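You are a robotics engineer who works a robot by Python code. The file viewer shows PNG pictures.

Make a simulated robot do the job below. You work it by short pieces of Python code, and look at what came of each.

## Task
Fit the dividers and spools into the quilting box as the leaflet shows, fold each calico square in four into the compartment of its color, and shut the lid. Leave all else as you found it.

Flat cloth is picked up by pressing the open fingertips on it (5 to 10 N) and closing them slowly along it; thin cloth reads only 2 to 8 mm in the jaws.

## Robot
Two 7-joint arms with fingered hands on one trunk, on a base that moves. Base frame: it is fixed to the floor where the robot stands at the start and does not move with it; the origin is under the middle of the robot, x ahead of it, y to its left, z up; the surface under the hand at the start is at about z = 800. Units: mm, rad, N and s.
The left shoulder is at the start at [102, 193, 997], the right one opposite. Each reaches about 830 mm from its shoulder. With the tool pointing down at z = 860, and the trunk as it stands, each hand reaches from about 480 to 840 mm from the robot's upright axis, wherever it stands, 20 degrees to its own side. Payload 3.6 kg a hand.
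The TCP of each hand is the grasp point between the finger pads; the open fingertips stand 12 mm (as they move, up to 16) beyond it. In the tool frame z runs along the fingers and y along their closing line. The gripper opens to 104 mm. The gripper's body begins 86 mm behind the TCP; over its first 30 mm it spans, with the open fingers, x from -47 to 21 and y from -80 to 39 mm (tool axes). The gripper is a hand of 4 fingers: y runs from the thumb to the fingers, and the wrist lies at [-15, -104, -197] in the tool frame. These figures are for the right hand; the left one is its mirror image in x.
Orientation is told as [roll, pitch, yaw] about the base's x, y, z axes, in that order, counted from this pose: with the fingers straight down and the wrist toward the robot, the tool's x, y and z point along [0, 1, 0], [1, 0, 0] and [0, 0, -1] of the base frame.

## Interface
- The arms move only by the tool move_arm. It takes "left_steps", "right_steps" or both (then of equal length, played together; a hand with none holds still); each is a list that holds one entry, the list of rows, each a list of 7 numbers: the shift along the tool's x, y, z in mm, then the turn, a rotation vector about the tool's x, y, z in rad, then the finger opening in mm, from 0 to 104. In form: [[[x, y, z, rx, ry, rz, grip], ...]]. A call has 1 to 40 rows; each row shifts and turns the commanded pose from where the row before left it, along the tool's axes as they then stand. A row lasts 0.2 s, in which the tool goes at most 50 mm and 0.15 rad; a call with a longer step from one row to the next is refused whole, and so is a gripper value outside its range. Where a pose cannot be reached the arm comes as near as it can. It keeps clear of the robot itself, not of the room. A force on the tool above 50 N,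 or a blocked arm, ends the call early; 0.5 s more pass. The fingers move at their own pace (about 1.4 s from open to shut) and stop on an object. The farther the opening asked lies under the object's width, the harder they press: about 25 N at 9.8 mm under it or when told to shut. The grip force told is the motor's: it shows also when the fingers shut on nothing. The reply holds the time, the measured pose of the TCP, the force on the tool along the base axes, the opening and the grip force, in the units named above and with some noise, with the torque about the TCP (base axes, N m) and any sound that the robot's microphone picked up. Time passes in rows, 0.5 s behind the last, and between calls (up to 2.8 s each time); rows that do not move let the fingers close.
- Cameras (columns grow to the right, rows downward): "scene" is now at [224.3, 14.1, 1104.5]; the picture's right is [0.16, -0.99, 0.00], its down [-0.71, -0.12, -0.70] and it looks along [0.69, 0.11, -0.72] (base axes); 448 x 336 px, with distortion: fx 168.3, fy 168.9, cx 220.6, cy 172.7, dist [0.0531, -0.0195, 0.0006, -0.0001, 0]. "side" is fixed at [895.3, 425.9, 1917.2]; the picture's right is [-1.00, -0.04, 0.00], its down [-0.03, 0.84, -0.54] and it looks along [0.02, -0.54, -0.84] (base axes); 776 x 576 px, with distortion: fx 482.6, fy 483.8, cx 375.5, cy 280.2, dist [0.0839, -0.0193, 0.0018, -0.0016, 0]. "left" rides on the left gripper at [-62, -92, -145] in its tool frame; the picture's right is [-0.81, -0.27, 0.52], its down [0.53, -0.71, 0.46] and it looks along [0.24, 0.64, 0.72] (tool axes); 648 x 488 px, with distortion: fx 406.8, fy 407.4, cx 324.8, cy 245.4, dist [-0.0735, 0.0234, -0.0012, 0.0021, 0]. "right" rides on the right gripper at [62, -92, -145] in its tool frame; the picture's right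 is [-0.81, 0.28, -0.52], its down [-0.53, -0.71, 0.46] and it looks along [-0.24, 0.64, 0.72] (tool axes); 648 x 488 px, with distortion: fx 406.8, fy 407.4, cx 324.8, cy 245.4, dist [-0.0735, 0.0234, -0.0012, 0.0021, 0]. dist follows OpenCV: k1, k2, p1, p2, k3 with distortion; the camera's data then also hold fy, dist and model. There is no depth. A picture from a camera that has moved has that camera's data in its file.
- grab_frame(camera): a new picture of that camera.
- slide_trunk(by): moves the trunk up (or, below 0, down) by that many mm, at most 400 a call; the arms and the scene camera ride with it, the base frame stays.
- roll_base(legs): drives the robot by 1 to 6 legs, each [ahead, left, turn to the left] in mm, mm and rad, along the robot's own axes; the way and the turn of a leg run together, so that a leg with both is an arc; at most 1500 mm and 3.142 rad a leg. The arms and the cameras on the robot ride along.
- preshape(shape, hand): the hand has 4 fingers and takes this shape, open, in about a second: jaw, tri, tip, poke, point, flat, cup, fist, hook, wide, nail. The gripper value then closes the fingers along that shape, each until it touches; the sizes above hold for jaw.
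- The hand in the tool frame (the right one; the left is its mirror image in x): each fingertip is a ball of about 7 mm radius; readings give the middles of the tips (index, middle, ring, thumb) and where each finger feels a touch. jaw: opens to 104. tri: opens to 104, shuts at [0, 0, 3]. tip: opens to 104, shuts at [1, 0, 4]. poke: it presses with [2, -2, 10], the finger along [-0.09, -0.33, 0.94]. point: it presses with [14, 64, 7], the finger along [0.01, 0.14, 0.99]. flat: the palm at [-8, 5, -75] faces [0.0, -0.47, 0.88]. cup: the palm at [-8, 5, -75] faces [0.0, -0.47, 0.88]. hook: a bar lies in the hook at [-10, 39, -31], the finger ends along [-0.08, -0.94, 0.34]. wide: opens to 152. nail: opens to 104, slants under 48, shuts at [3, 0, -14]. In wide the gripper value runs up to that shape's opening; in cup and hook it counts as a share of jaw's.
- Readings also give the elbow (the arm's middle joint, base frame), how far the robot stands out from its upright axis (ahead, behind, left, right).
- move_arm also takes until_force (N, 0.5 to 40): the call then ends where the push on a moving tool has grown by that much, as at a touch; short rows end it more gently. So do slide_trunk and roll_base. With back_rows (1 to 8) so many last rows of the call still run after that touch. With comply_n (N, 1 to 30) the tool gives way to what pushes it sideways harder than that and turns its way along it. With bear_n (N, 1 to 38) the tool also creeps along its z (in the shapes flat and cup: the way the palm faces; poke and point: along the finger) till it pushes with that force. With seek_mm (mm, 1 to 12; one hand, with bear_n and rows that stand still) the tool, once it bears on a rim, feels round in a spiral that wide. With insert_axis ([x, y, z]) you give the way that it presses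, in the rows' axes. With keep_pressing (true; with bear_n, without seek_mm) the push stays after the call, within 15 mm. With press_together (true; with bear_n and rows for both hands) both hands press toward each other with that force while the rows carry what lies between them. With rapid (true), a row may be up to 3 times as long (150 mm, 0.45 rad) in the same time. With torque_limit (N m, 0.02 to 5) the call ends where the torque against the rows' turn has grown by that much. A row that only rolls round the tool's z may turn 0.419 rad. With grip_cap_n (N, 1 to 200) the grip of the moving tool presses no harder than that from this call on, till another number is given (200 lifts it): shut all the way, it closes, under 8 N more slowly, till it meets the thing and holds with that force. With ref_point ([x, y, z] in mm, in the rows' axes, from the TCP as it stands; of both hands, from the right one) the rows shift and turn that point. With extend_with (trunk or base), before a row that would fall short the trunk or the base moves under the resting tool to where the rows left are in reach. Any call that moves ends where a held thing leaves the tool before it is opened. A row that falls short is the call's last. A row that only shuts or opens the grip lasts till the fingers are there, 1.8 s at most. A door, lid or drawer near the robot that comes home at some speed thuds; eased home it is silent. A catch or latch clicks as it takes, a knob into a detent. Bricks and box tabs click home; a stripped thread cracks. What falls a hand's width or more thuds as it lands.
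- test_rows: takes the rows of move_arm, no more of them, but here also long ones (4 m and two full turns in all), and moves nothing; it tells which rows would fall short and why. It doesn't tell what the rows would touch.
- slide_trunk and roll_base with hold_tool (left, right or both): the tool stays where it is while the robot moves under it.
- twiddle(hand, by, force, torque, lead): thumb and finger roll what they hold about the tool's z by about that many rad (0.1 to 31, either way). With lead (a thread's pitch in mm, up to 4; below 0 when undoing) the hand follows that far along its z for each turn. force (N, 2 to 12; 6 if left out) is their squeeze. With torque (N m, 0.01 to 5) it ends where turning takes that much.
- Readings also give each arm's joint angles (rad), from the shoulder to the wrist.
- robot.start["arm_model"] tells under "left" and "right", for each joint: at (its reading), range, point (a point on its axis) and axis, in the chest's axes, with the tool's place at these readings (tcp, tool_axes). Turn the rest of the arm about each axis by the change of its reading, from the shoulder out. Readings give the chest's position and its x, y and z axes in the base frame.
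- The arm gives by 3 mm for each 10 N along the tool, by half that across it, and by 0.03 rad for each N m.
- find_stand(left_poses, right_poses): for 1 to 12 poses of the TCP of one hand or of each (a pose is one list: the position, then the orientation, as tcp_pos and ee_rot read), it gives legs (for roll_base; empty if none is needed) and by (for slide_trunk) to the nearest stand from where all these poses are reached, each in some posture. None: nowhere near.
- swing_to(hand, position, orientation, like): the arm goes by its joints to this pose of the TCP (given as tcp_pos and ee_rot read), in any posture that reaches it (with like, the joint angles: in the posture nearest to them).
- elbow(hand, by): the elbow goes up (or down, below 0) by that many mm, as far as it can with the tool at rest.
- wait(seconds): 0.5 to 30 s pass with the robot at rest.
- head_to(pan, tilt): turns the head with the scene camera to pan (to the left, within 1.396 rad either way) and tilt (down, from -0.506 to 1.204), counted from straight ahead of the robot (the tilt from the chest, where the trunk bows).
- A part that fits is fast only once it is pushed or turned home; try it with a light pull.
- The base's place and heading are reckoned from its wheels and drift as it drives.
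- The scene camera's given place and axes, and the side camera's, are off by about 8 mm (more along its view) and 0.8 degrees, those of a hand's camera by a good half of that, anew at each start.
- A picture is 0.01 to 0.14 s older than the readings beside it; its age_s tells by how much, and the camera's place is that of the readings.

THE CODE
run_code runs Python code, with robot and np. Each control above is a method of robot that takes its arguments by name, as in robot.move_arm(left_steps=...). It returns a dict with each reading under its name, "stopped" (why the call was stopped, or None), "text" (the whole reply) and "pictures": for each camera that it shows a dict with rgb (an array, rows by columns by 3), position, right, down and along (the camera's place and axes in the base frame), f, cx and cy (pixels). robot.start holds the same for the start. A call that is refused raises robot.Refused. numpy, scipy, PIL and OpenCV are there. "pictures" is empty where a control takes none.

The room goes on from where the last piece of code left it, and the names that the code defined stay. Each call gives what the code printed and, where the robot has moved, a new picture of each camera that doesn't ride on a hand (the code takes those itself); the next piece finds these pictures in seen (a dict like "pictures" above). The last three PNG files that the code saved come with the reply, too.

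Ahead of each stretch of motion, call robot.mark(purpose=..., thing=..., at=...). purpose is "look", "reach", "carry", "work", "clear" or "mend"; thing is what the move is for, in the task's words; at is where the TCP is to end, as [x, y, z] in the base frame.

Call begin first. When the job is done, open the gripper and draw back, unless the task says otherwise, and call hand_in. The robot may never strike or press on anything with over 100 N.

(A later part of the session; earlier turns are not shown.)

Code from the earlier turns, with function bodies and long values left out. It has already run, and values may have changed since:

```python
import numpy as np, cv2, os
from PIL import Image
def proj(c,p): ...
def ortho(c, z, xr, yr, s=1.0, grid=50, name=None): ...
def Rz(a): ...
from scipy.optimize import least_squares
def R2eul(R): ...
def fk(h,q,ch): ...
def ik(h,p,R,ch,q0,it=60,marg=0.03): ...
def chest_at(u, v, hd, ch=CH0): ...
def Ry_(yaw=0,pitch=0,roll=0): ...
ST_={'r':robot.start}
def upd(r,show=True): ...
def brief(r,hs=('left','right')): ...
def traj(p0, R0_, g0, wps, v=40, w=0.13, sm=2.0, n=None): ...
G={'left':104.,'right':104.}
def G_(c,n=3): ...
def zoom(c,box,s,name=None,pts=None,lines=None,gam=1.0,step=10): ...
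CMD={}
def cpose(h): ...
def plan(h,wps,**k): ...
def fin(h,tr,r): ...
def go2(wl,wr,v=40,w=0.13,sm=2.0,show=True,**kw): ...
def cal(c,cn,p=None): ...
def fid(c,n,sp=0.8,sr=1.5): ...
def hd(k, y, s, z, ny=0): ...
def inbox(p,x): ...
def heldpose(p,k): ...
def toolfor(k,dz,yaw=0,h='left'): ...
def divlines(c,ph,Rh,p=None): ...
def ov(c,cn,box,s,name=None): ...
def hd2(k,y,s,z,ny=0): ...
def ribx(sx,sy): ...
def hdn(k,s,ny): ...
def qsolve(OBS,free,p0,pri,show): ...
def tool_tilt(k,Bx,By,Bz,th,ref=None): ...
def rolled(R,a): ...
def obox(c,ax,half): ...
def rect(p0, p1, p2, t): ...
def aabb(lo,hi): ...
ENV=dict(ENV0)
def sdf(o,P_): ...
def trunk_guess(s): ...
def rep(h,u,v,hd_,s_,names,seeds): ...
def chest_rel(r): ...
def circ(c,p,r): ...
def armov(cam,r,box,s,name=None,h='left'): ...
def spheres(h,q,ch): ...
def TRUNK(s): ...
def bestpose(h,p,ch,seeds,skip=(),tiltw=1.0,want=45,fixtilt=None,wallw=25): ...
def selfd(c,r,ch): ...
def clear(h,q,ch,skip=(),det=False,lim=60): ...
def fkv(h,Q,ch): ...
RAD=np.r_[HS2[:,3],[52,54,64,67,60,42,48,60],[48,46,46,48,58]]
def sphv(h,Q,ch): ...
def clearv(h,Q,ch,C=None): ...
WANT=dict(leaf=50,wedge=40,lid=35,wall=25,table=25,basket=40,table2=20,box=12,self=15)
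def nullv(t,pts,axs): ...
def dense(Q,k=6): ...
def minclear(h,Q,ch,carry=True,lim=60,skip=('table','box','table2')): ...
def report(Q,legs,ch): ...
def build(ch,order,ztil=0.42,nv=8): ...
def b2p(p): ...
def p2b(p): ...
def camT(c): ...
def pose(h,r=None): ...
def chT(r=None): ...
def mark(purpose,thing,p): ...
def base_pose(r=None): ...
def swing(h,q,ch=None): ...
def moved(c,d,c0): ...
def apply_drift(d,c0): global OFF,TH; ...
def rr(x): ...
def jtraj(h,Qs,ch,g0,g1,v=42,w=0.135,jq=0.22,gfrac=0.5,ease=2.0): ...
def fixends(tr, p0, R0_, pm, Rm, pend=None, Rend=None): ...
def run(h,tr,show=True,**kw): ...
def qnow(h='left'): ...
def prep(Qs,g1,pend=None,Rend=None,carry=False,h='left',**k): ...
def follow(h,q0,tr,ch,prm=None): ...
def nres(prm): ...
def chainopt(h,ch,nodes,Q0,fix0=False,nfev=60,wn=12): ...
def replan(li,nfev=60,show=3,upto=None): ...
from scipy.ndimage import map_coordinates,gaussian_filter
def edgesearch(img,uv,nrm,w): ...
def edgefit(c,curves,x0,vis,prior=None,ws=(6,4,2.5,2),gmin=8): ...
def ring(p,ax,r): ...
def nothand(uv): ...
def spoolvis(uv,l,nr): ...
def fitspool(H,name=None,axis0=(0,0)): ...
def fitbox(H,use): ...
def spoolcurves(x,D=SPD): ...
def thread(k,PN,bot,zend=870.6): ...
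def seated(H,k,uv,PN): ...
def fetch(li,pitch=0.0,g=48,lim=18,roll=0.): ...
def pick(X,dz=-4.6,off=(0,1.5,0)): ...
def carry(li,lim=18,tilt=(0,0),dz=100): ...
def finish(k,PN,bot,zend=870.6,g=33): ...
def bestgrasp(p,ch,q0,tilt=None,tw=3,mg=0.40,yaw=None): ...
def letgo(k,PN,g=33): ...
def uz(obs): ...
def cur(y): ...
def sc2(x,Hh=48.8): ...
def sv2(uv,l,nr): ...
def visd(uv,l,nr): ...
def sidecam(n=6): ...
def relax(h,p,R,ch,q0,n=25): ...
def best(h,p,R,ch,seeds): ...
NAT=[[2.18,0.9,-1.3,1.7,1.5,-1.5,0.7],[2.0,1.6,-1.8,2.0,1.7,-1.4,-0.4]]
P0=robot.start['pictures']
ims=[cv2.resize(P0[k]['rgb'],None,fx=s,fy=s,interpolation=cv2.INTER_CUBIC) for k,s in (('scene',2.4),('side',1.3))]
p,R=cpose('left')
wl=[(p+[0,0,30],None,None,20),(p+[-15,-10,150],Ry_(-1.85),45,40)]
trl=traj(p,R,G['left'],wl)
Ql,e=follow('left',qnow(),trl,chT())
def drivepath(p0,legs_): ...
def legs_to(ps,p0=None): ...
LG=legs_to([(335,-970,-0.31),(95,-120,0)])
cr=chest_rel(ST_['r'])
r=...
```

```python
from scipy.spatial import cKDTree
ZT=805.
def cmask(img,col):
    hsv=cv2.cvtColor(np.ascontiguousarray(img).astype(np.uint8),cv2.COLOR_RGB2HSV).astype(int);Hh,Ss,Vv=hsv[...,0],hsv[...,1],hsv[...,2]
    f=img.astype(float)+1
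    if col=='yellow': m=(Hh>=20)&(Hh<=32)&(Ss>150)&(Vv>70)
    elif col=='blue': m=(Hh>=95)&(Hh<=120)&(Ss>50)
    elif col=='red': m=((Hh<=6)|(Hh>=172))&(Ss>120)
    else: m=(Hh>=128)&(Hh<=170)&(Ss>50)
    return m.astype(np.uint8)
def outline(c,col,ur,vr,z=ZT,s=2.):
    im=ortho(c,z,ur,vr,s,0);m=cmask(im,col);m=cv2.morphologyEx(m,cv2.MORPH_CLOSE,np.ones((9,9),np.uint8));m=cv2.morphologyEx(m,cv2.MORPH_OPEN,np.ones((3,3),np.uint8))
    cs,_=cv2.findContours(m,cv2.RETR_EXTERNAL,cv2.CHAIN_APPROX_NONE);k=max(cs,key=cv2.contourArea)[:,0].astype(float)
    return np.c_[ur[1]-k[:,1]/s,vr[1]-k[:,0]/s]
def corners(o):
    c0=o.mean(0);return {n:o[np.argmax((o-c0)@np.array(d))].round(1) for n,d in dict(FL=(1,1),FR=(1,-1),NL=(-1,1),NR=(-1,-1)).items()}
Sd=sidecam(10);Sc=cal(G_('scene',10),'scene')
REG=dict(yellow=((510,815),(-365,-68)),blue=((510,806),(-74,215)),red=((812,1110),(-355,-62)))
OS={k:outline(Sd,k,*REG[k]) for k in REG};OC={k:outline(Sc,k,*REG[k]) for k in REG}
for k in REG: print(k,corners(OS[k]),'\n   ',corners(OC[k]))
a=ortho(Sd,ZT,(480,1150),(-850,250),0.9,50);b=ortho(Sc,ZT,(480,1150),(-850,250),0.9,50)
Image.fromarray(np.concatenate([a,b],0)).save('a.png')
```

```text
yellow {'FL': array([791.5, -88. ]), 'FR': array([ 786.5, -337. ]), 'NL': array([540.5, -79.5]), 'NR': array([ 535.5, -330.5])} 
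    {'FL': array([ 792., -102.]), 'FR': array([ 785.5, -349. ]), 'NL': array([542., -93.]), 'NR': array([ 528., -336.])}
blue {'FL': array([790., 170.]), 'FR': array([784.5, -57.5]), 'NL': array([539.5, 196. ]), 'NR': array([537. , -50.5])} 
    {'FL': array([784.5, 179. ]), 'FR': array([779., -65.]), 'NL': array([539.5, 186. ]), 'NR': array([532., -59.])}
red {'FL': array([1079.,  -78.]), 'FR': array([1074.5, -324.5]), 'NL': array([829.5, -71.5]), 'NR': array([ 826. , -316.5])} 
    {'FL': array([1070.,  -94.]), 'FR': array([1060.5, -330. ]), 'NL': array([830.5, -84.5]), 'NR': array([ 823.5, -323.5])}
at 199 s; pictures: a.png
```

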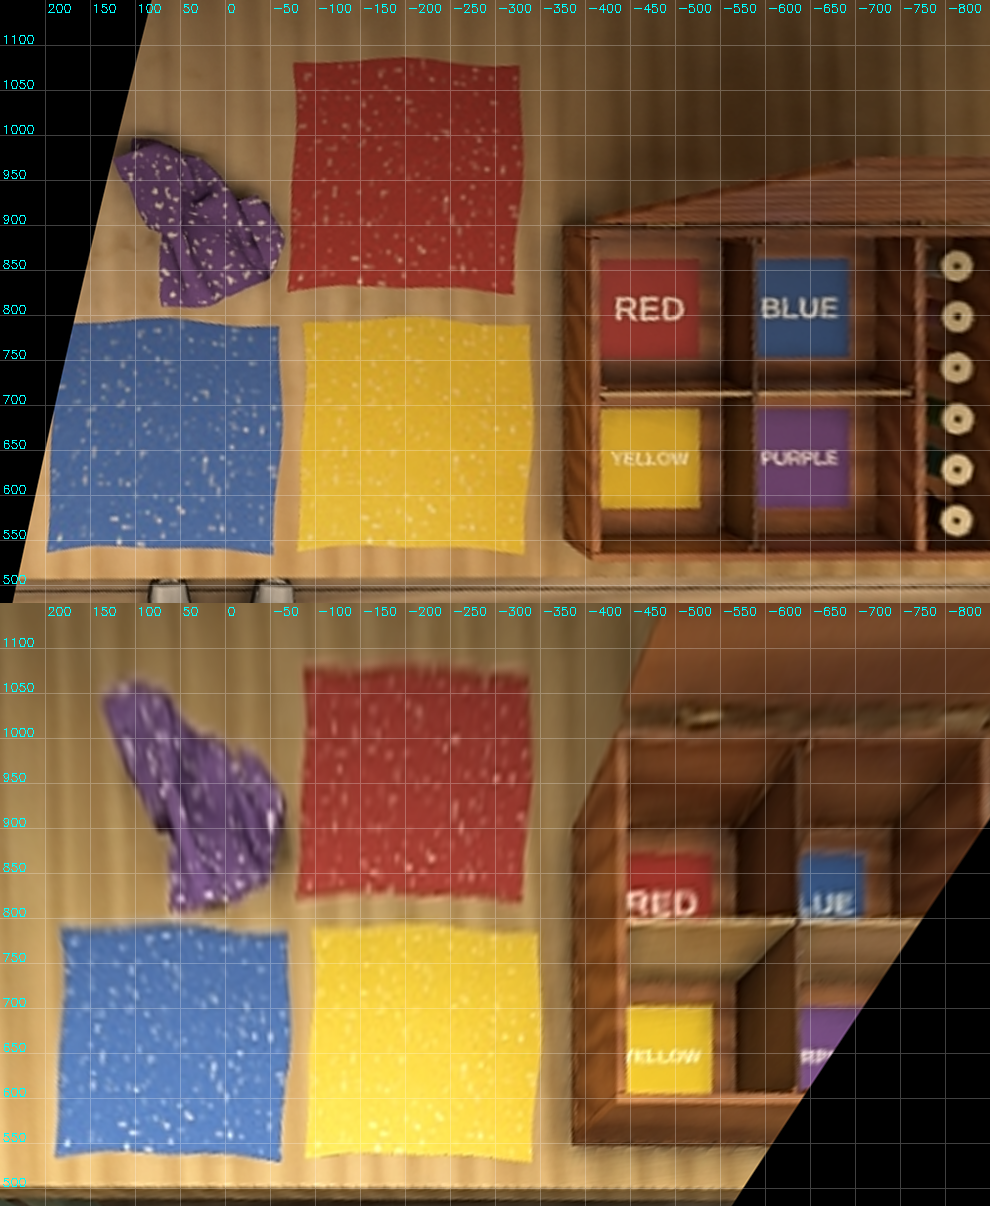

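```python
def icp(A,B,c0):
    T_=cKDTree(B)
    def f(d):
        R=Rz(d[2]/1000)[:2,:2];return T_.query((A-c0[:2])@R.T+c0[:2]+d[:2])[0]
    return least_squares(f,[3,9,0.],loss='cauchy',f_scale=2.5,diff_step=None,x_scale=[1,1,2])
c0_=np.array([750,-100,0.])
A=np.concatenate([OC[k][::4] for k in REG]);A=A[~((A[:,1]>150)&(A[:,0]>680))];B=np.concatenate([OS[k] for k in REG])
from scipy.optimize import minimize as _mz
T_=cKDTree(B);f=lambda d:np.log1p((T_.query((A-c0_[:2])@Rz(d[2]/1000)[:2,:2].T+c0_[:2]+d[:2])[0]/2.5)**2).sum()
s=_mz(f,[3,9,0.],method='Powell');print(s.x,s.fun/len(A))
apply_drift(s.x,c0_);print(base_pose())
Sc=cal(G_('scene',10),'scene')
OC={k:outline(Sc,k,*REG[k]) for k in REG}
for k in REG: print(k,corners(OC[k]))
ch=chT()
for h,v in (('left',-117),('right',-308)):
    for u,pt in ((760,0),(570,-0.4)):
        m,q=best(h,np.array([u,v,815.]),Ry_(0,pt),ch,NAT[:1]);print(h,u,round(m,2),q.round(2),fk(h,q,ch)[2][3].round(0))
print(R2eul(Ry_(0,-0.4)),Ry_(0,-0.4)[:,2])
```

```text
[ 3.027 10.127 -0.059] 0.5285072009338986
(np.float64(90.15983989396183), np.float64(-111.21488000217578), np.float64(-0.008353519255521358))
yellow {'FL': array([794. , -90.5]), 'FR': array([ 788. , -338.5]), 'NL': array([545.5, -82.5]), 'NR': array([ 531. , -326.5])}
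blue {'FL': array([788. , 188.5]), 'FR': array([782.5, -54.5]), 'NL': array([542.5, 196. ]), 'NR': array([534.5, -48. ])}
red {'FL': array([1074. ,  -84.5]), 'FR': array([1066., -319.]), 'NL': array([833. , -74.5]), 'NR': array([ 827. , -314.5])}
left 760 0.66 [ 2.    0.26 -1.56  1.29  0.84 -1.2   1.17] [ 484.  130. 1036.]
left 570 0.26 [ 2.35  0.19 -2.25  2.25  0.45 -1.63  2.35] [ 487.  112. 1128.]
right 760 0.96 [ 2.    0.73 -1.57  1.46  0.97 -1.01  0.91] [ 424. -493. 1047.]
right 570 0.05 [ 2.44  1.01 -2.5   2.46 -0.03 -1.26  2.02] [ 354. -562. 1114.]
[ 0.  -0.4  0. ] [ 0.389  0.    -0.921]
at 199 s; pictures: none, as the robot has not moved
```

```python
ch=chT()
HR=np.array([752,-308,880.]);HL=np.array([757,-117,870.])
qR,_=ik('right',HR,Ry_(0),ch,[2.0,0.73,-1.57,1.46,0.97,-1.01,0.91]);print(qR.round(2))
Qs=np.linspace(qnow('right'),qR,25);t,R,_,_=fkv('right',Qs,ch);p0=t[0];d=(t[-1]-p0)/np.linalg.norm(t[-1]-p0)
print(t[::3].round(0),np.linalg.norm(np.cross(t-p0,d),axis=1).max(),minclear('right',Qs,ch,False,150))
qL,_=ik('left',HL,Ry_(0),ch,[2.0,0.4,-1.4,1.4,0.84,-1.2,1.0]);print(qL.round(2))
p,R=cpose('left')
wl=[((420,230,985),Ry_(-0.95),None),((640,40,960),Ry_(-0.3),None),(HL,Ry_(0),46)]
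trl=traj(p,R,G['left'],wl,v=45,sm=3);Ql,e=follow('left',qnow(),trl,ch);print(len(trl),minclear('left',Ql,ch,False,100),e,Ql[::3].round(2),Ql[-1].round(2))
```

```text
[ 2.11  0.76 -1.53  1.54  1.06 -1.13  0.88]
[[ 556. -498. 1221.]
 [ 604. -386. 1259.]
 [ 626. -305. 1318.]
 [ 661. -278. 1374.]
 [ 730. -295. 1383.]
 [ 812. -321. 1315.]
 [ 860. -333. 1178.]
 [ 840. -324. 1017.]
 [ 752. -308.  880.]] 311.5122829422898 {'lid': (74, 20, 9), 'table': (102, 24, 1), 'box': (57, 24, 1), 'marg': -0.0}
[ 2.02  0.27 -1.42  1.34  0.85 -1.34  1.1 ]
20 {'table': (91, 19, 1), 'marg': 0.02} 0.018365486775688798 [[ 1.88  2.54 -1.4   2.28  2.39 -1.53 -1.76]
 [ 1.9   2.31 -1.23  2.28  2.41 -1.36 -1.29]
 [ 1.72  1.98 -0.92  2.23  2.24 -1.13 -0.67]
 [ 1.58  1.44 -0.64  2.24  1.64 -1.26  0.16]
 [ 1.76  0.91 -0.83  2.06  1.15 -1.54  0.61]
 [ 1.81  0.53 -1.02  1.75  0.82 -1.56  0.84]
 [ 1.84  0.24 -1.12  1.37  0.65 -1.48  0.94]] [ 1.84  0.22 -1.12  1.33  0.63 -1.47  0.95]
at 199 s; pictures: none, as the robot has not moved
```

```python
cr=chest_rel(ST_['r']);ch0=chest_at(0,0,0,cr)
for yaw,sd in ((-1.57,[[2.2,0.6,-1.4,1.7,-2.2,1.2,-0.5]]),(-0.8,[[2.2,0.6,-1.4,1.7,-2.0,1.2,-1.3]])):
    print('yaw',yaw)
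    for x in (750,650,550,500,450,380,320):
        print('  ',x,[float(round(best('right',np.array([x,y,815.]),Ry_(yaw),ch0,sd)[0],2)) for y in (200,100,0,-100,-200,-300,-400,-500)])
print('left outward/inward')
for yaw,sd in ((-1.57,[[2.0,1.2,-1.7,1.8,1.7,-1.2,-0.6]]),):
    for x in (650,550,500,450):
        print('  ',x,[float(round(best('left',np.array([x,y,815.]),Ry_(yaw),ch0,sd)[0],2)) for y in (400,300,200,100,0,-100,-200,-300)])
```

```text
yaw -1.57
   750 [-1.0, -1.0, -1.0, -1.0, -1.0, -1.0, -1.0, -1.0]
   650 [-1.0, -1.0, -1.0, 0.31, 0.37, 0.44, 0.5, 0.6]
   550 [-1.0, -1.0, 0.24, 0.36, 0.33, 0.38, 0.4, 0.49]
   500 [-1.0, 0.03, 0.28, 0.37, 0.35, 0.32, 0.36, 0.46]
   450 [-1.0, 0.06, 0.31, 0.37, 0.32, 0.29, 0.3, 0.39]
   380 [-1.0, 0.08, 0.33, 0.38, 0.23, 0.17, 0.22, 0.4]
   320 [-1.0, 0.07, 0.3, 0.23, 0.03, -1.0, 0.03, 0.24]
yaw -0.8
   750 [-1.0, -1.0, -1.0, -1.0, 0.62, 0.64, 0.34, -1.0]
   650 [-1.0, -1.0, 0.4, 0.55, 0.62, 0.66, 0.67, 0.77]
   550 [-1.0, 0.22, 0.46, 0.45, 0.51, 0.57, 0.58, 0.65]
   500 [-1.0, 0.22, 0.44, 0.44, 0.38, 0.37, 0.48, 0.59]
   450 [-1.0, 0.2, 0.43, 0.33, 0.2, 0.18, 0.3, 0.52]
   380 [-1.0, 0.17, 0.36, 0.11, -1.0, -1.0, 0.08, 0.32]
   320 [-1.0, 0.09, 0.24, -1.0, -1.0, -1.0, -1.0, 0.19]
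left outward/inward
   650 [-1.0, -1.0, 0.52, 0.68, 0.55, -1.0, -1.0, -1.0]
   550 [0.5, 0.67, 0.79, 0.89, 0.91, 0.64, 0.31, -1.0]
   500 [0.58, 0.72, 0.85, 0.78, 0.83, 0.73, 0.42, 0.02]
   450 [0.62, 0.77, 0.63, 0.56, 0.6, 0.75, 0.47, 0.13]
at 199 s; pictures: none, as the robot has not moved
```

```python
ch=chT()
HR=np.array([752,-308,865.]);HL=np.array([757,-117,865.])
wl=[((420,230,985),Ry_(-0.95),None),((640,40,960),Ry_(-0.3),None),(HL+[-8,8,25],Ry_(0),46),(HL,None,None,20)]
wr=[((680,-370,1040),Ry_(0,0,0.1),None),(HR+[-4,-3,25],Ry_(0),46),(HR,None,None,20)]
def sim2(wl,wr,v=45,w=0.13,sm=3,show=True):
    n=max(len(plan('left',wl,v=v,w=w,sm=sm)[0]),len(plan('right',wr,v=v,w=w,sm=sm)[0]));ch=chT();o={}
    rows={}
    for h,wp in (('left',wl),('right',wr)):
        rows[h],t_=plan(h,wp,v=v,w=w,sm=sm,n=n);Q,e=follow(h,qnow(h),t_,ch);o[h]=Q
        if show: print(h,n,'rows',minclear(h,Q,ch,False,60),'err',round(e,1),Q[-1].round(2))
    A,B=sphv('left',o['left'],ch)[0],sphv('right',o['right'],ch)[0];idx=[i for i in range(len(RAD)) if i not in (9,10)]
    dd=np.linalg.norm(A[:,idx,None]-B[:,None,idx],axis=3)-RAD[idx][None,:,None]-RAD[idx][None,None,:]
    if show: print('arm-arm',round(dd.min()),robot.test_rows(left_steps=[rows['left'][:40]],right_steps=[rows['right'][:40]])['text'].split('\n')[:3])
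    return o
o=sim2(wl,wr)
mark('reach','yellow calico square',(757,-117,815))
r=robot.preshape(shape='jaw',hand='left');upd(r,False);G['left']=r['left_width'];print(r['left_width'])
r=go2(wl,wr,v=45,sm=3)
HLc=cal(G_('left',4),'left');HRc=cal(G_('right',4),'right')
ln=lambda c:[proj(c,np.c_[OS['yellow'],np.full(len(OS['yellow']),ZT)])]
zoom(HLc,(0,0,648,488),1.6,'a.png',lines=ln(HLc),step=50);zoom(HRc,(0,0,648,488),1.6,'b.png',lines=ln(HRc),step=50)
```

```text
left 21 rows {'marg': 0.02} err 0.0 [ 1.83  0.22 -1.13  1.33  0.63 -1.46  0.95]
right 21 rows {'box': (45, 20, 1), 'marg': 0.06} err 0.1 [ 2.06  0.76 -1.5   1.53 -2.12  1.12 -2.27]
arm-arm 11 ['left hand would fall short: row 17, 18, 19, 20 (row 17: joint 2 at its end (1 is at the shoulder); short by 32.0 mm and 0.052 rad; another posture of the arm reaches the last pose; with extend_with the robot looks for a place from which the rows are in reach)', 'left fingertips at the last pose, as now bent (base frame): [[776.0, 80.0, 860.0], [772.0, 96.0, 860.0], [732.0, 103.0, 920.0], [717.0, 72.0, 861.0]]', 'right fingertips at the last pose, as now bent (base frame): [[849.0, -81.0, 861.0], [855.0, -97.0, 860.0], [860.0, -113.0, 864.0], [738.0, -119.0, 862.0]]']
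102.8
t 204.3 stopped: None
  left [ 755.5 -116.9  864.6] [ 0.004  0.    -0.006] F [ 0.5 -0.  -0.6] M [0.   0.01 0.  ] w 43.7 gf 0.0 q [ 1.78  0.2  -1.04  1.34  0.56 -1.5   0.9 ]
  right [ 750.6 -306.8  863. ] [-0.001  0.004  0.003] F [0.1 0.7 1.2] M [-0.   -0.01 -0.01] w 45.9 gf 0.1 q [ 1.9   0.73 -1.26  1.54 -2.21  1.23 -2.34]
  | left joints allow a turn about the tool's z of: [1.571, -1.222]
  | right joints allow a turn about the tool's z of: [1.571, -0.349]
  | stops so far: 1
at 204 s; pictures: scene, side, a.png, b.png
```

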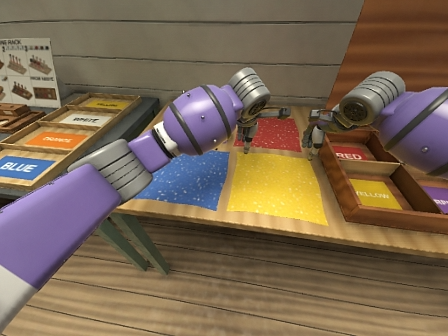

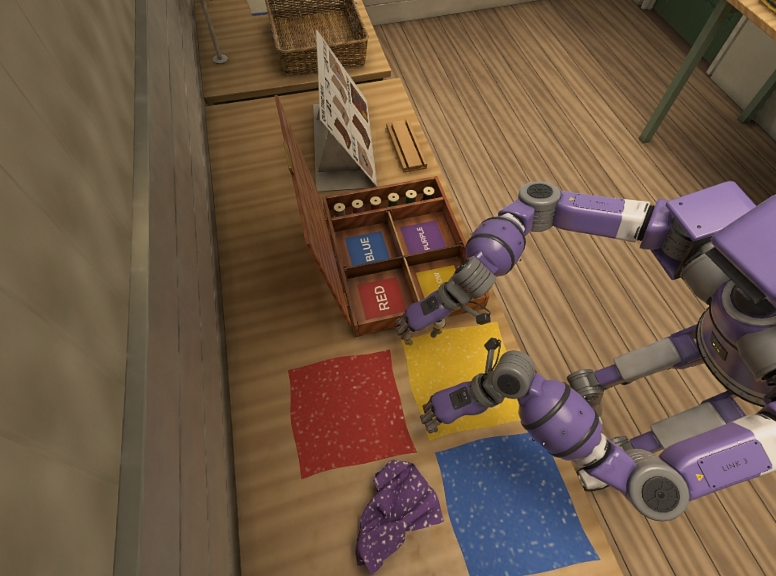

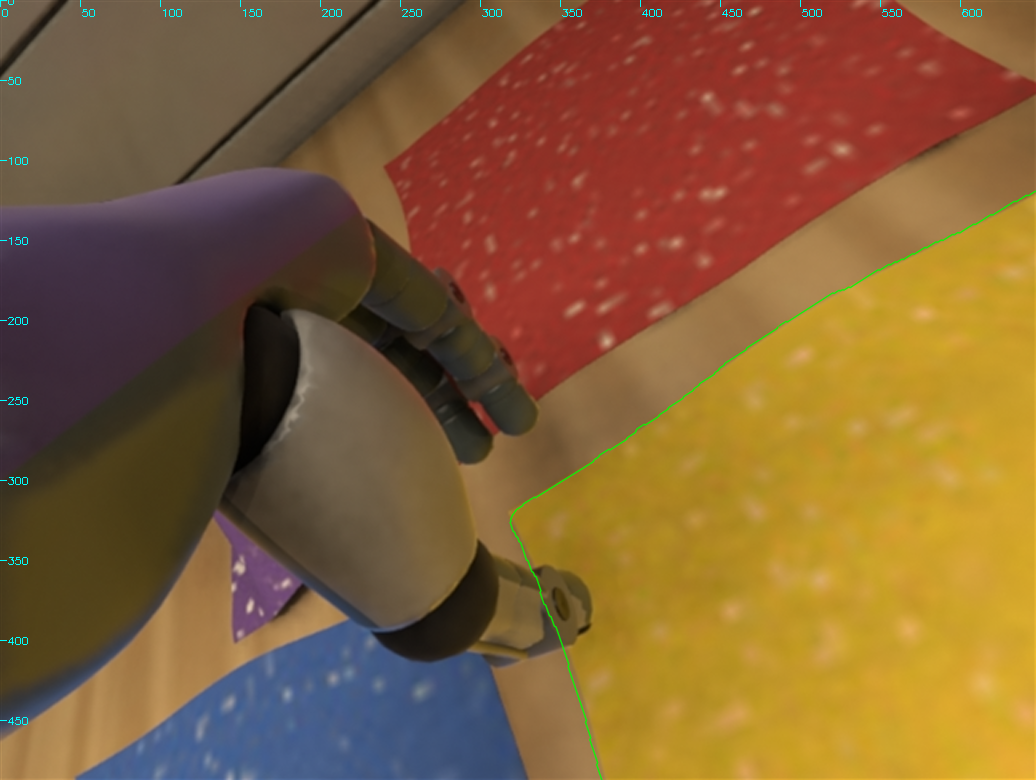

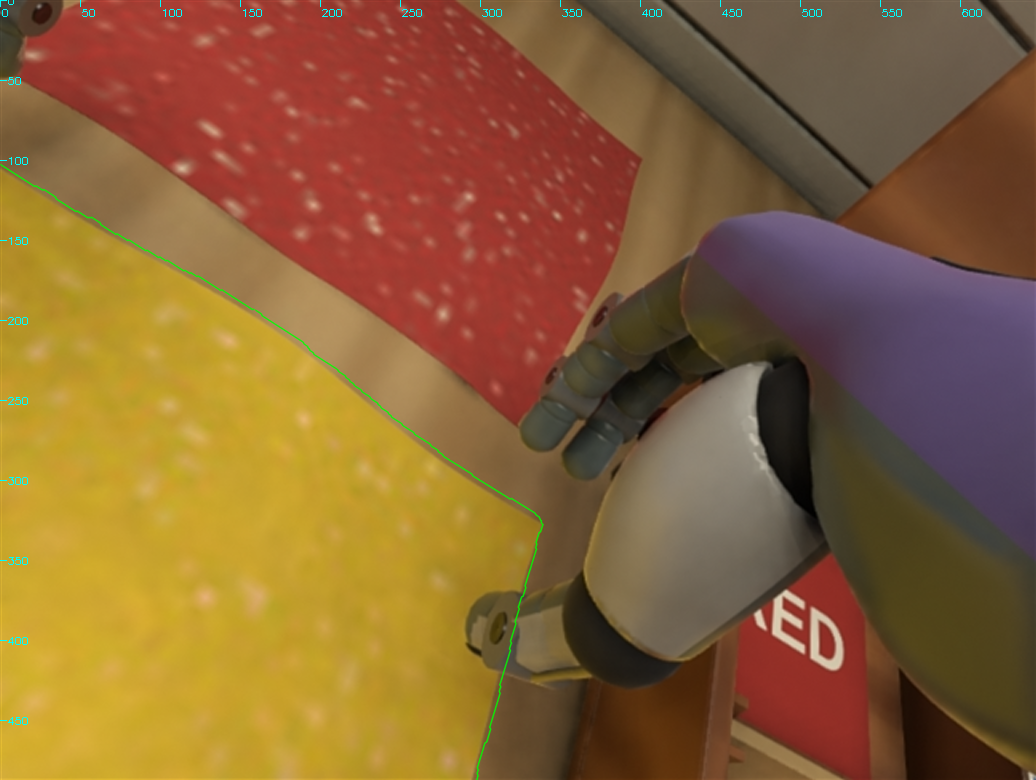

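```python
print(r['left_fingertips'],r['right_fingertips'])
def pinch(hs,g0,fn=7,step=4.6,keep='thumb',pre=5,gend=0,post=2):
    n=int(np.ceil((g0-gend)/step));gs=np.linspace(g0,gend,n+1)[1:];dy={'thumb':-1,'fingers':1,None:0}[keep]*(g0-max(gend,4))/2/n
    rows=[[0,0,0,0,0,0,float(g0)]]*pre+[[0,float(dy),0,0,0,0,float(g)] for g in gs]+[[0,0,0,0,0,0,float(gend)]]*post
    r=robot.move_arm(**{h+'_steps':[rows] for h in hs},bear_n=fn);upd(r,False)
    for h in hs: G[h]=gend;CMD.pop(h,None)
    brief(r,hs)
    for h in hs: print('  tips',h,r[h+'_fingertips'])
    return r
mark('reach','yellow calico square',(755,-117,816))
r=go2([((755.5,-116,821),None,None)],[((751,-308,821),None,None)],v=22,sm=1.5)
mark('work','yellow calico square',(734,-116,816))
r=pinch(('left','right'),46)
HLc=cal(G_('left',4),'left');HRc=cal(G_('right',4),'right')
zoom(HLc,(0,0,648,488),1.6,'a.png',step=50);zoom(HRc,(0,0,648,488),1.6,'b.png',step=50)
```

```text
[[-5.7, 28.7, 4.0], [11.2, 30.8, 3.9], [27.0, 31.1, -0.9], [0.3, -29.8, 2.8]] [[5.7, 29.9, 4.0], [-11.5, 30.3, 4.2], [-27.3, 31.0, -0.6], [-0.3, -30.2, 2.1]]
t 205.6 stopped: None
  left [ 753.6 -117.8  820. ] [ 0.004  0.    -0.004] F [ 0.4 -0.3 -0.3] M [ 0.02 -0.02 -0.01] w 45.0 gf 0.0 q [ 1.7   0.2  -1.06  1.32  0.51 -1.42  0.91]
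  right [ 751.1 -306.8  821.6] [-0.001  0.002  0.003] F [ 0.2 -0.2 -0.6] M [-0.01  0.01  0.02] w 46.2 gf 0.0 q [ 1.83  0.73 -1.29  1.52 -2.27  1.15 -2.32]
  | left joints allow a turn about the tool's z of: [1.396, -1.047]
  | right joints allow a turn about the tool's z of: [1.571, -0.349]
  | stops so far: 1
t 209.3 stopped: stopped in row 17 (right hand): the held thing left the tool; the commanded pose is now the measured one
  left [ 735.5 -118.6  812.4] [-0.003 -0.015 -0.006] F [ 0.6 -1.4  3.2] M [ 0.01 -0.07 -0.04] w 5.7 gf 24.6 q [ 1.65  0.23 -1.07  1.43  0.47 -1.45  0.96]
  right [ 733.1 -305.1  812.7] [ 0.004 -0.013  0.004] F [ 1.7 -0.1  5.1] M [ 0.   -0.03  0.01] w 0.1 gf 0.1 q [ 1.79  0.78 -1.29  1.62 -2.32  1.15 -2.25]
  | left joints allow a turn about the tool's z of: [1.745, -1.222]
  | right joints allow a turn about the tool's z of: [1.92, -0.524]
  | stops so far: 1
  | stopped in row 17 (right hand): the held thing left the tool; the commanded pose is now the measured one
  tips left [[-0.6, 9.4, 2.7], [10.4, 2.8, 1.0], [28.3, 5.7, -0.1], [2.3, 3.7, -3.2]]
  tips right [[6.1, 8.6, 4.2], [-11.2, 4.6, 4.0], [-26.9, 1.8, 1.0], [-0.9, -3.9, 3.6]]
at 210 s; pictures: scene, side, a.png, b.png
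```

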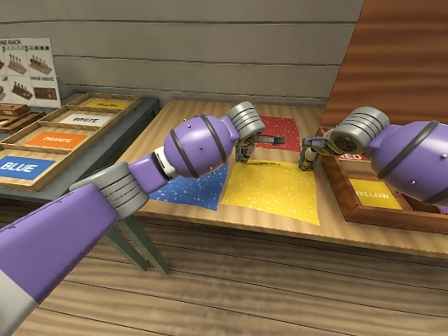

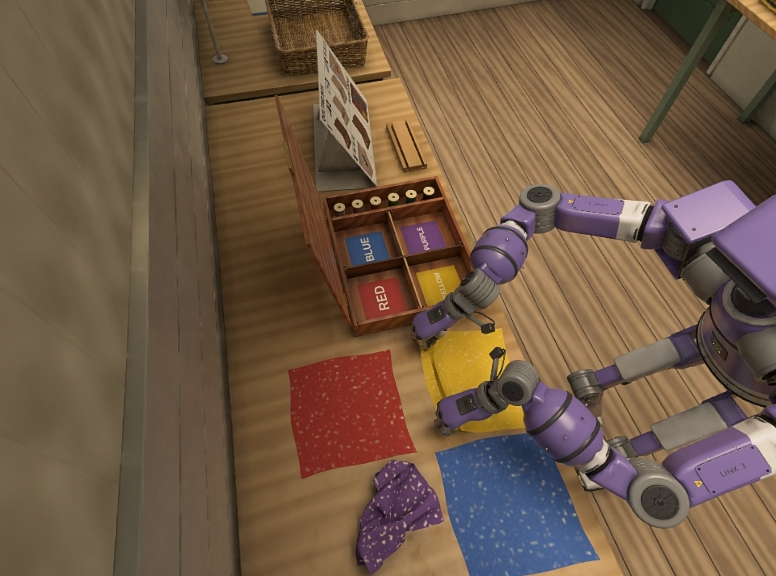

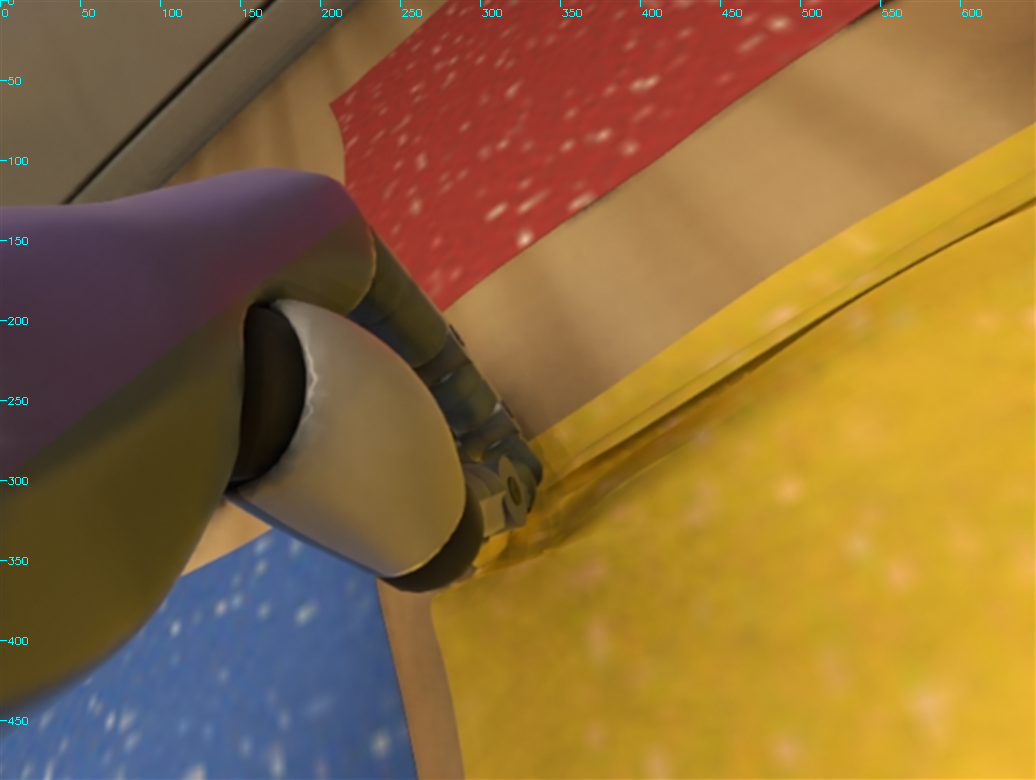

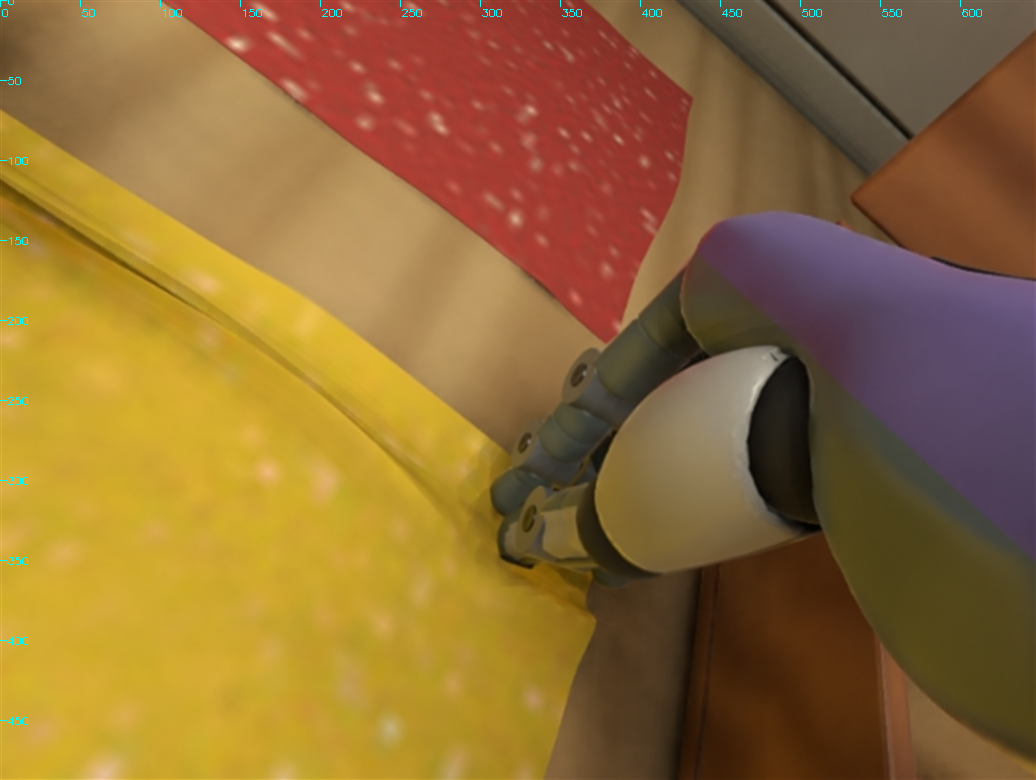

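```python
a=zoom(HLc,(250,220,420,390),4.5,gam=1.4,step=20);b=zoom(HRc,(240,220,410,390),4.5,gam=1.4,step=20)
Image.fromarray(np.concatenate([a,b],1)).save('a.png')
Sd=sidecam(10);Sc=cal(G_('scene',10),'scene')
a=zoom(Sd,(390,300,550,460),4.8,step=20);b=zoom(Sc,(205,115,335,245),5.91,step=20)
Image.fromarray(np.concatenate([a[:768],b[:768]],1)).save('b.png')
print(r['text'])
```

```text
t: 209.3
left_tcp_pos: [726.7, 75.0, 812.4]
left_ee_rot: [-0.003, -0.015, 0.276]
left_ft_force: [1.0, -1.2, 3.2]
left_mean force: [1.63, -0.46, 8.67]
left_wrist_torque: [0.03, -0.06, -0.04]
left_width: 5.7
left_finger_force: 24.6
left_shape: jaw
left_fingertips: [[-0.6, 9.4, 2.7], [10.4, 2.8, 1.0], [28.3, 5.7, -0.1], [2.3, 3.7, -3.2]]
left_joint angles: [1.653, 0.229, -1.066, 1.428, 0.469, -1.452, 0.958]
left_elbow: [390.6, 230.2, 946.5]
right_tcp_pos: [776.4, -104.8, 812.7]
right_ee_rot: [0.004, -0.013, 0.286]
right_ft_force: [1.7, 0.4, 5.1]
right_mean force: [2.11, 0.89, 7.44]
right_wrist_torque: [0.01, -0.03, 0.01]
right_width: 0.1
right_finger_force: 0.1
right_shape: jaw
right_fingertips: [[6.1, 8.6, 4.2], [-11.2, 4.6, 4.0], [-26.9, 1.8, 1.0], [-0.9, -3.9, 3.6]]
right_joint angles: [1.794, 0.778, -1.293, 1.616, -2.316, 1.15, -2.251]
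right_elbow: [515.9, -391.0, 1008.9]
left joints allow a turn about the tool's z of: [1.745, -1.222]
right joints allow a turn about the tool's z of: [1.92, -0.524]
trunk travel left (down, up): [-315.0, 221.0]
robot x, y, heading: [104.9, -97.8, 0.272]
stands out: [691.0, 282.0, 313.0, 465.0]
chest position: [172.6, -80.2, 1096.0]
chest axes: [[0.8029, 0.2264, -0.5515], [-0.2714, 0.9625, 0.0], [0.5308, 0.1497, 0.8342]]
head pan, tilt: [0.161, 0.798]
stops so far: 1
stopped in row 17 (right hand): the held thing left the tool; the commanded pose is now the measured one
at 212 s; pictures: a.png, b.png
```

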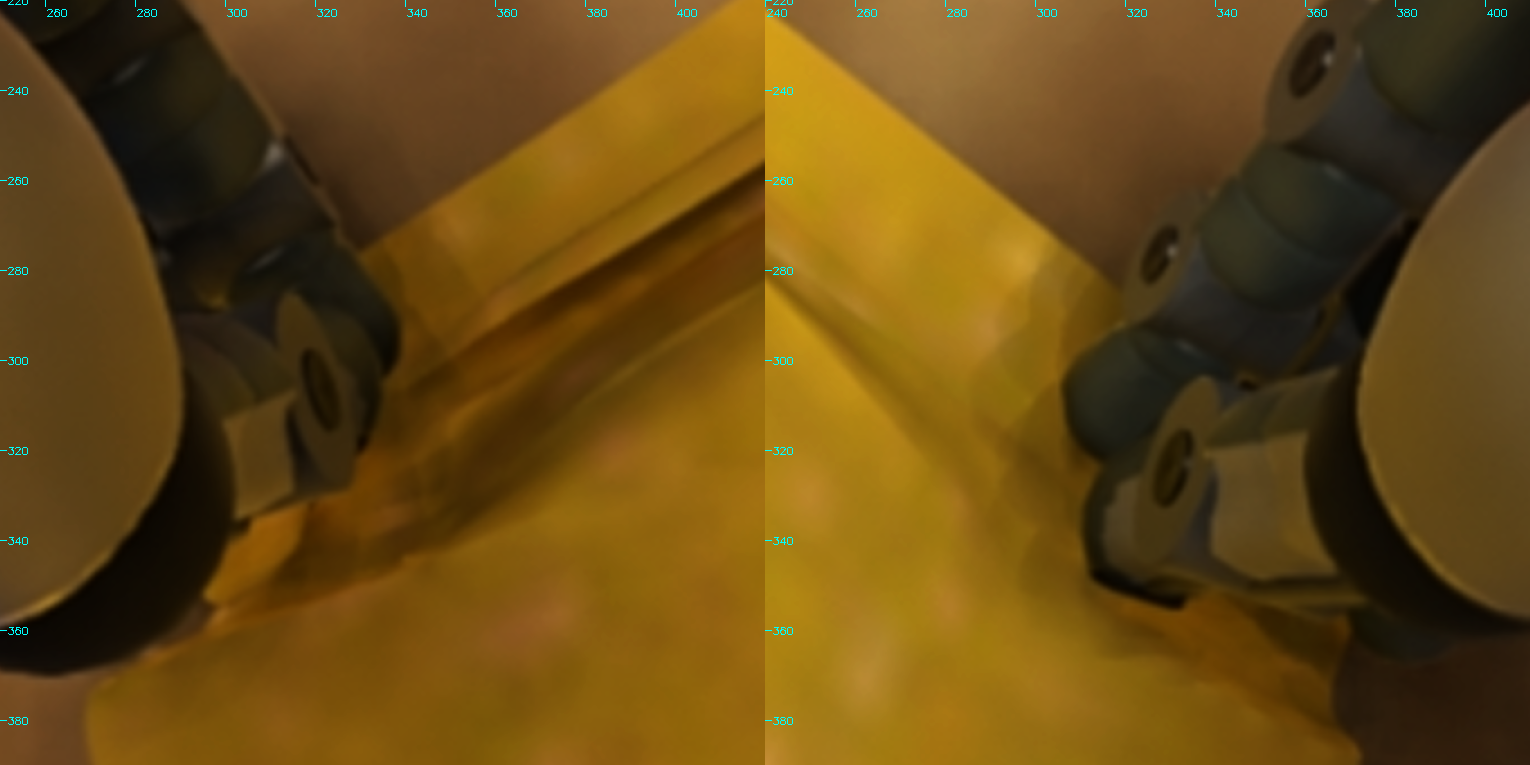

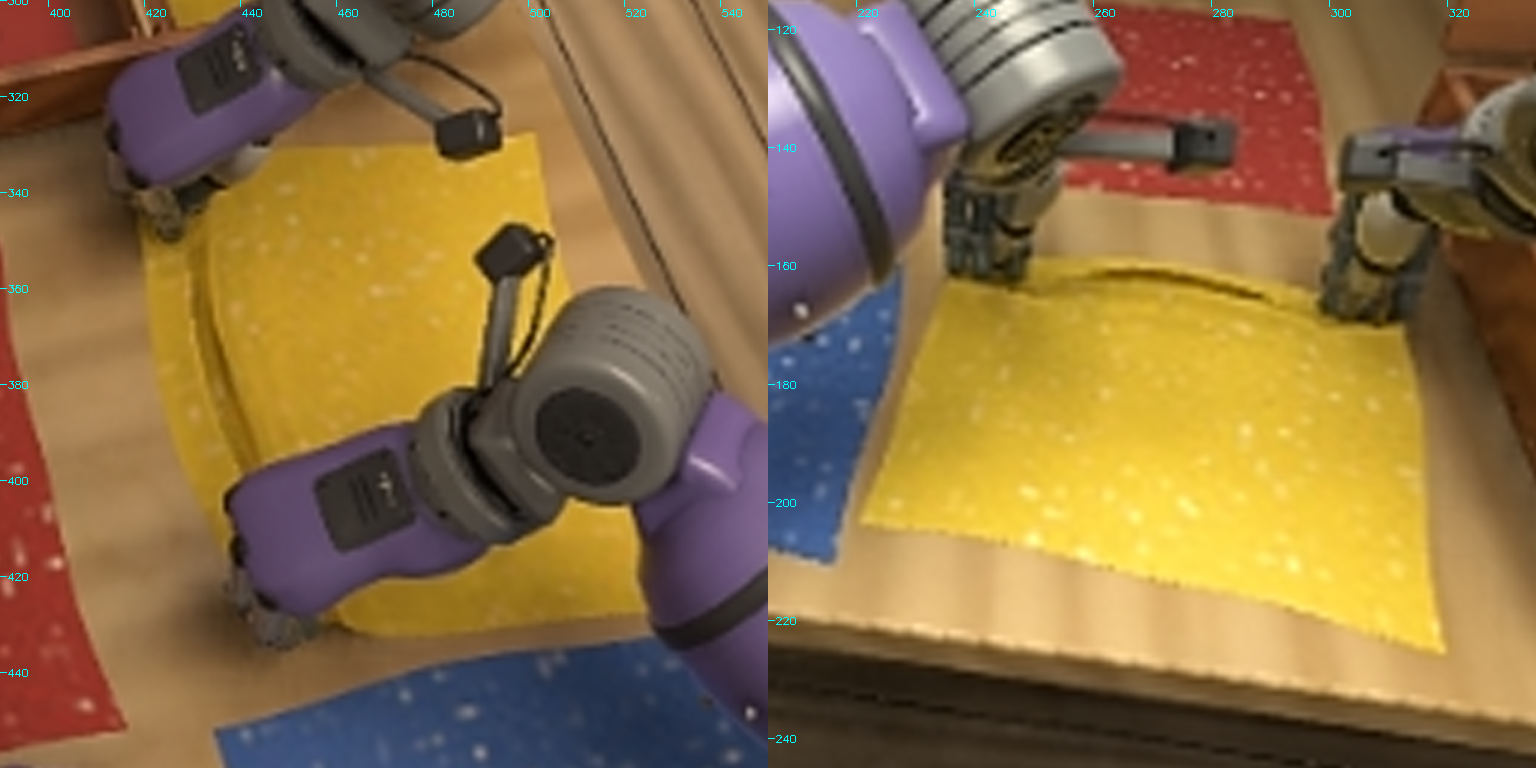

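```python
CMD.clear()
pl,_=pose('left');pr,_=pose('right')
mark('work','yellow calico square',pl+[-8,0,24])
r=go2([(pl+[-8,0,24],Ry_(0),0)],[(pr+[-8,0,24],Ry_(0),0)],v=8,sm=1)
print(r['left_fingertips'],r['right_fingertips'])
def look2(gam=1.2,s=1.2):
    global HLc,HRc
    HLc=cal(G_('left',3),'left');HRc=cal(G_('right',3),'right')
    Image.fromarray(np.concatenate([zoom(HLc,(0,0,648,488),s,step=50,gam=gam),zoom(HRc,(0,0,648,488),s,step=50,gam=gam)],1)).save('a.png')
def lookS(bs=(390,300,550,460),bc=(205,115,335,245)):
    global Sd,Sc
    Sd=sidecam(5);Sc=cal(G_('scene',5),'scene')
    a=zoom(Sd,bs,768/(bs[3]-bs[1])+.01,step=20);b=zoom(Sc,bc,768/(bc[3]-bc[1])+.01,step=20)
    Image.fromarray(np.concatenate([a[:768],b[:768]],1)).save('b.png')
look2();lookS()
```

```text
t 214.0 stopped: None
  left [ 727.6 -117.9  834.5] [0.006 0.008 0.002] F [ 0.5  0.1 -0.2] M [-0.    0.02 -0.03] w 0.0 gf 25.0 q [ 1.68  0.23 -1.04  1.46  0.5  -1.54  0.96]
  right [ 723.4 -306.4  833.3] [ 0.     0.006 -0.004] F [ 0.4 -0.6 -0.6] M [ 0.02  0.   -0.02] w 0.1 gf 24.8 q [ 1.83  0.79 -1.28  1.66 -2.27  1.22 -2.25]
  | left joints allow a turn about the tool's z of: [1.745, -1.396]
  | right joints allow a turn about the tool's z of: [2.094, -0.524]
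  | stops so far: 1
[[-7.0, 4.4, 5.1], [11.0, 1.0, 4.1], [27.8, 3.2, -0.4], [1.2, 6.9, -1.3]] [[5.7, 5.5, 4.7], [-10.6, 1.0, 2.9], [-26.9, 2.6, 0.6], [0.4, -2.1, 1.5]]
at 215 s; pictures: scene, side, a.png, b.png
```

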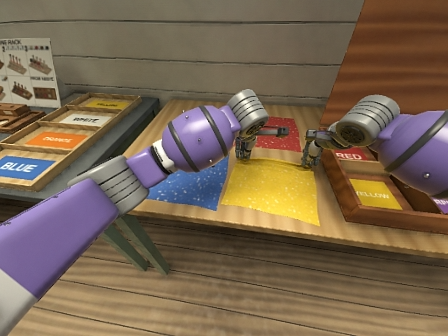

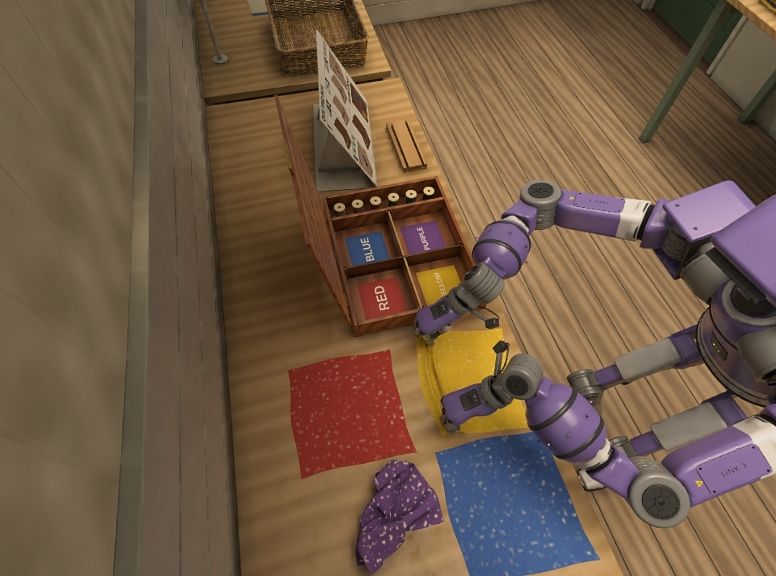

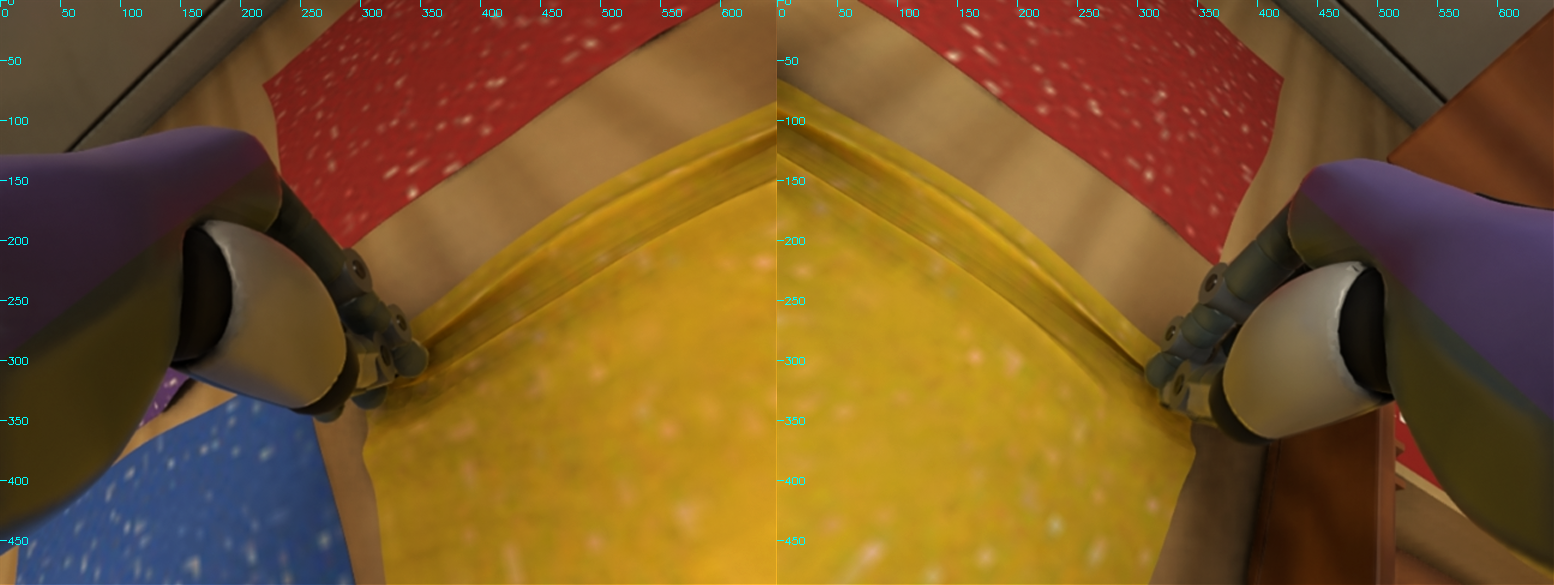

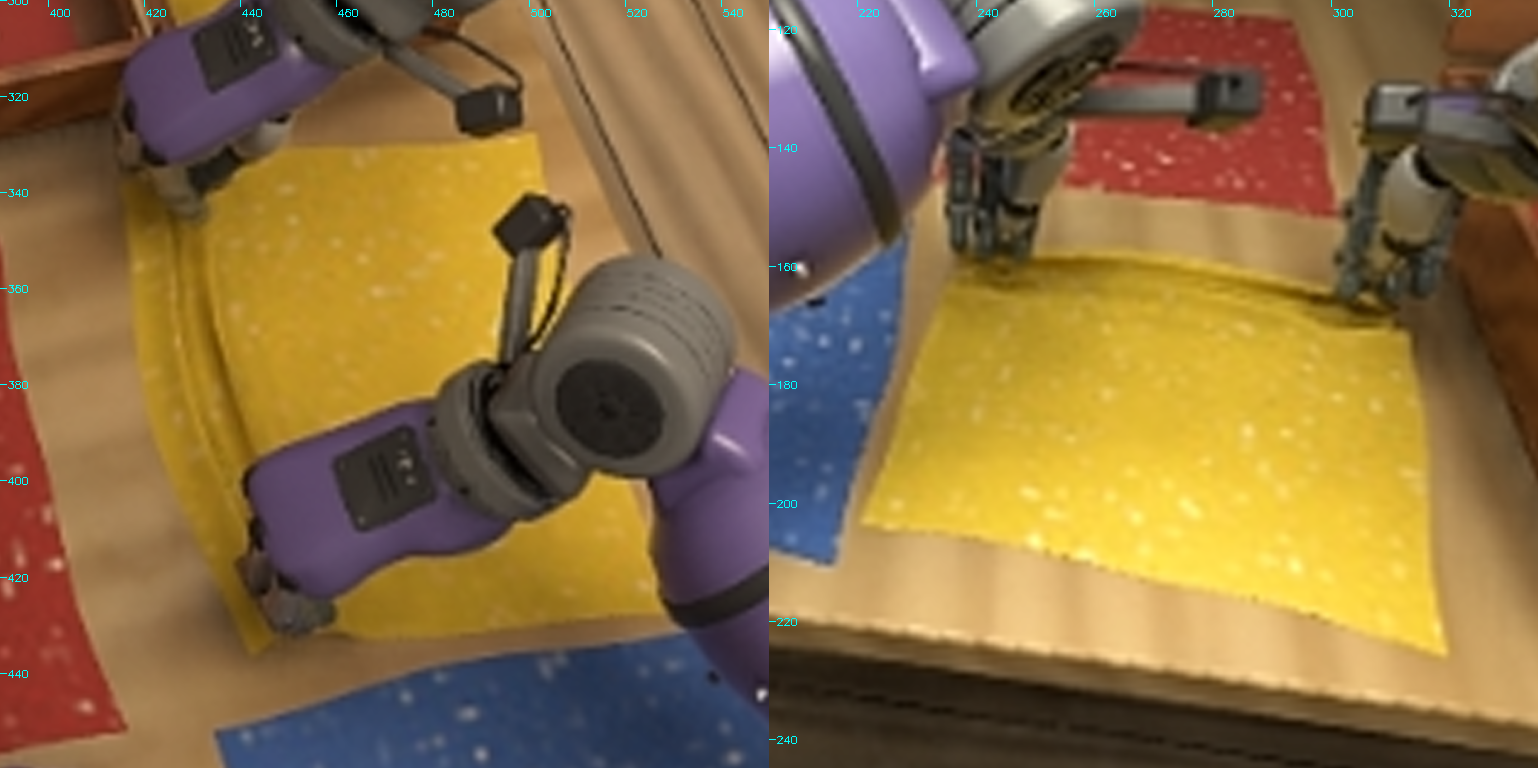

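```python
HLc=cal(G_('left',12),'left');HRc=cal(G_('right',12),'right');Sd=sidecam(16)
def enh(im,sig=25,k=3.0):
    g=im.astype(float)[...,:3].mean(2);b=gaussian_filter(g,sig);return np.clip(128+k*(g-b)*128/np.maximum(b,30),0,255).astype(np.uint8)
rows_=[]
for c in (HLc,HRc,Sd):
    im=ortho(c,806,(660,800),(-360,-60),4,0);rows_.append(im)
Image.fromarray(np.concatenate(rows_,0)).save('a.png')
a=zoom(HLc,(280,60,648,420),2.1,step=50);b=zoom(HRc,(0,40,368,400),2.1,step=50)
Image.fromarray(np.concatenate([enh(a,40,2.5),enh(b,40,2.5)],1)).save('b.png')
print(corners(outline(Sd,'yellow',(500,815),(-365,-68))))
```

```text
{'FL': array([761. , -92.5]), 'FR': array([ 749. , -327.5]), 'NL': array([ 595.5, -196.5]), 'NR': array([ 532.5, -311.5])}
at 219 s; pictures: a.png, b.png
```

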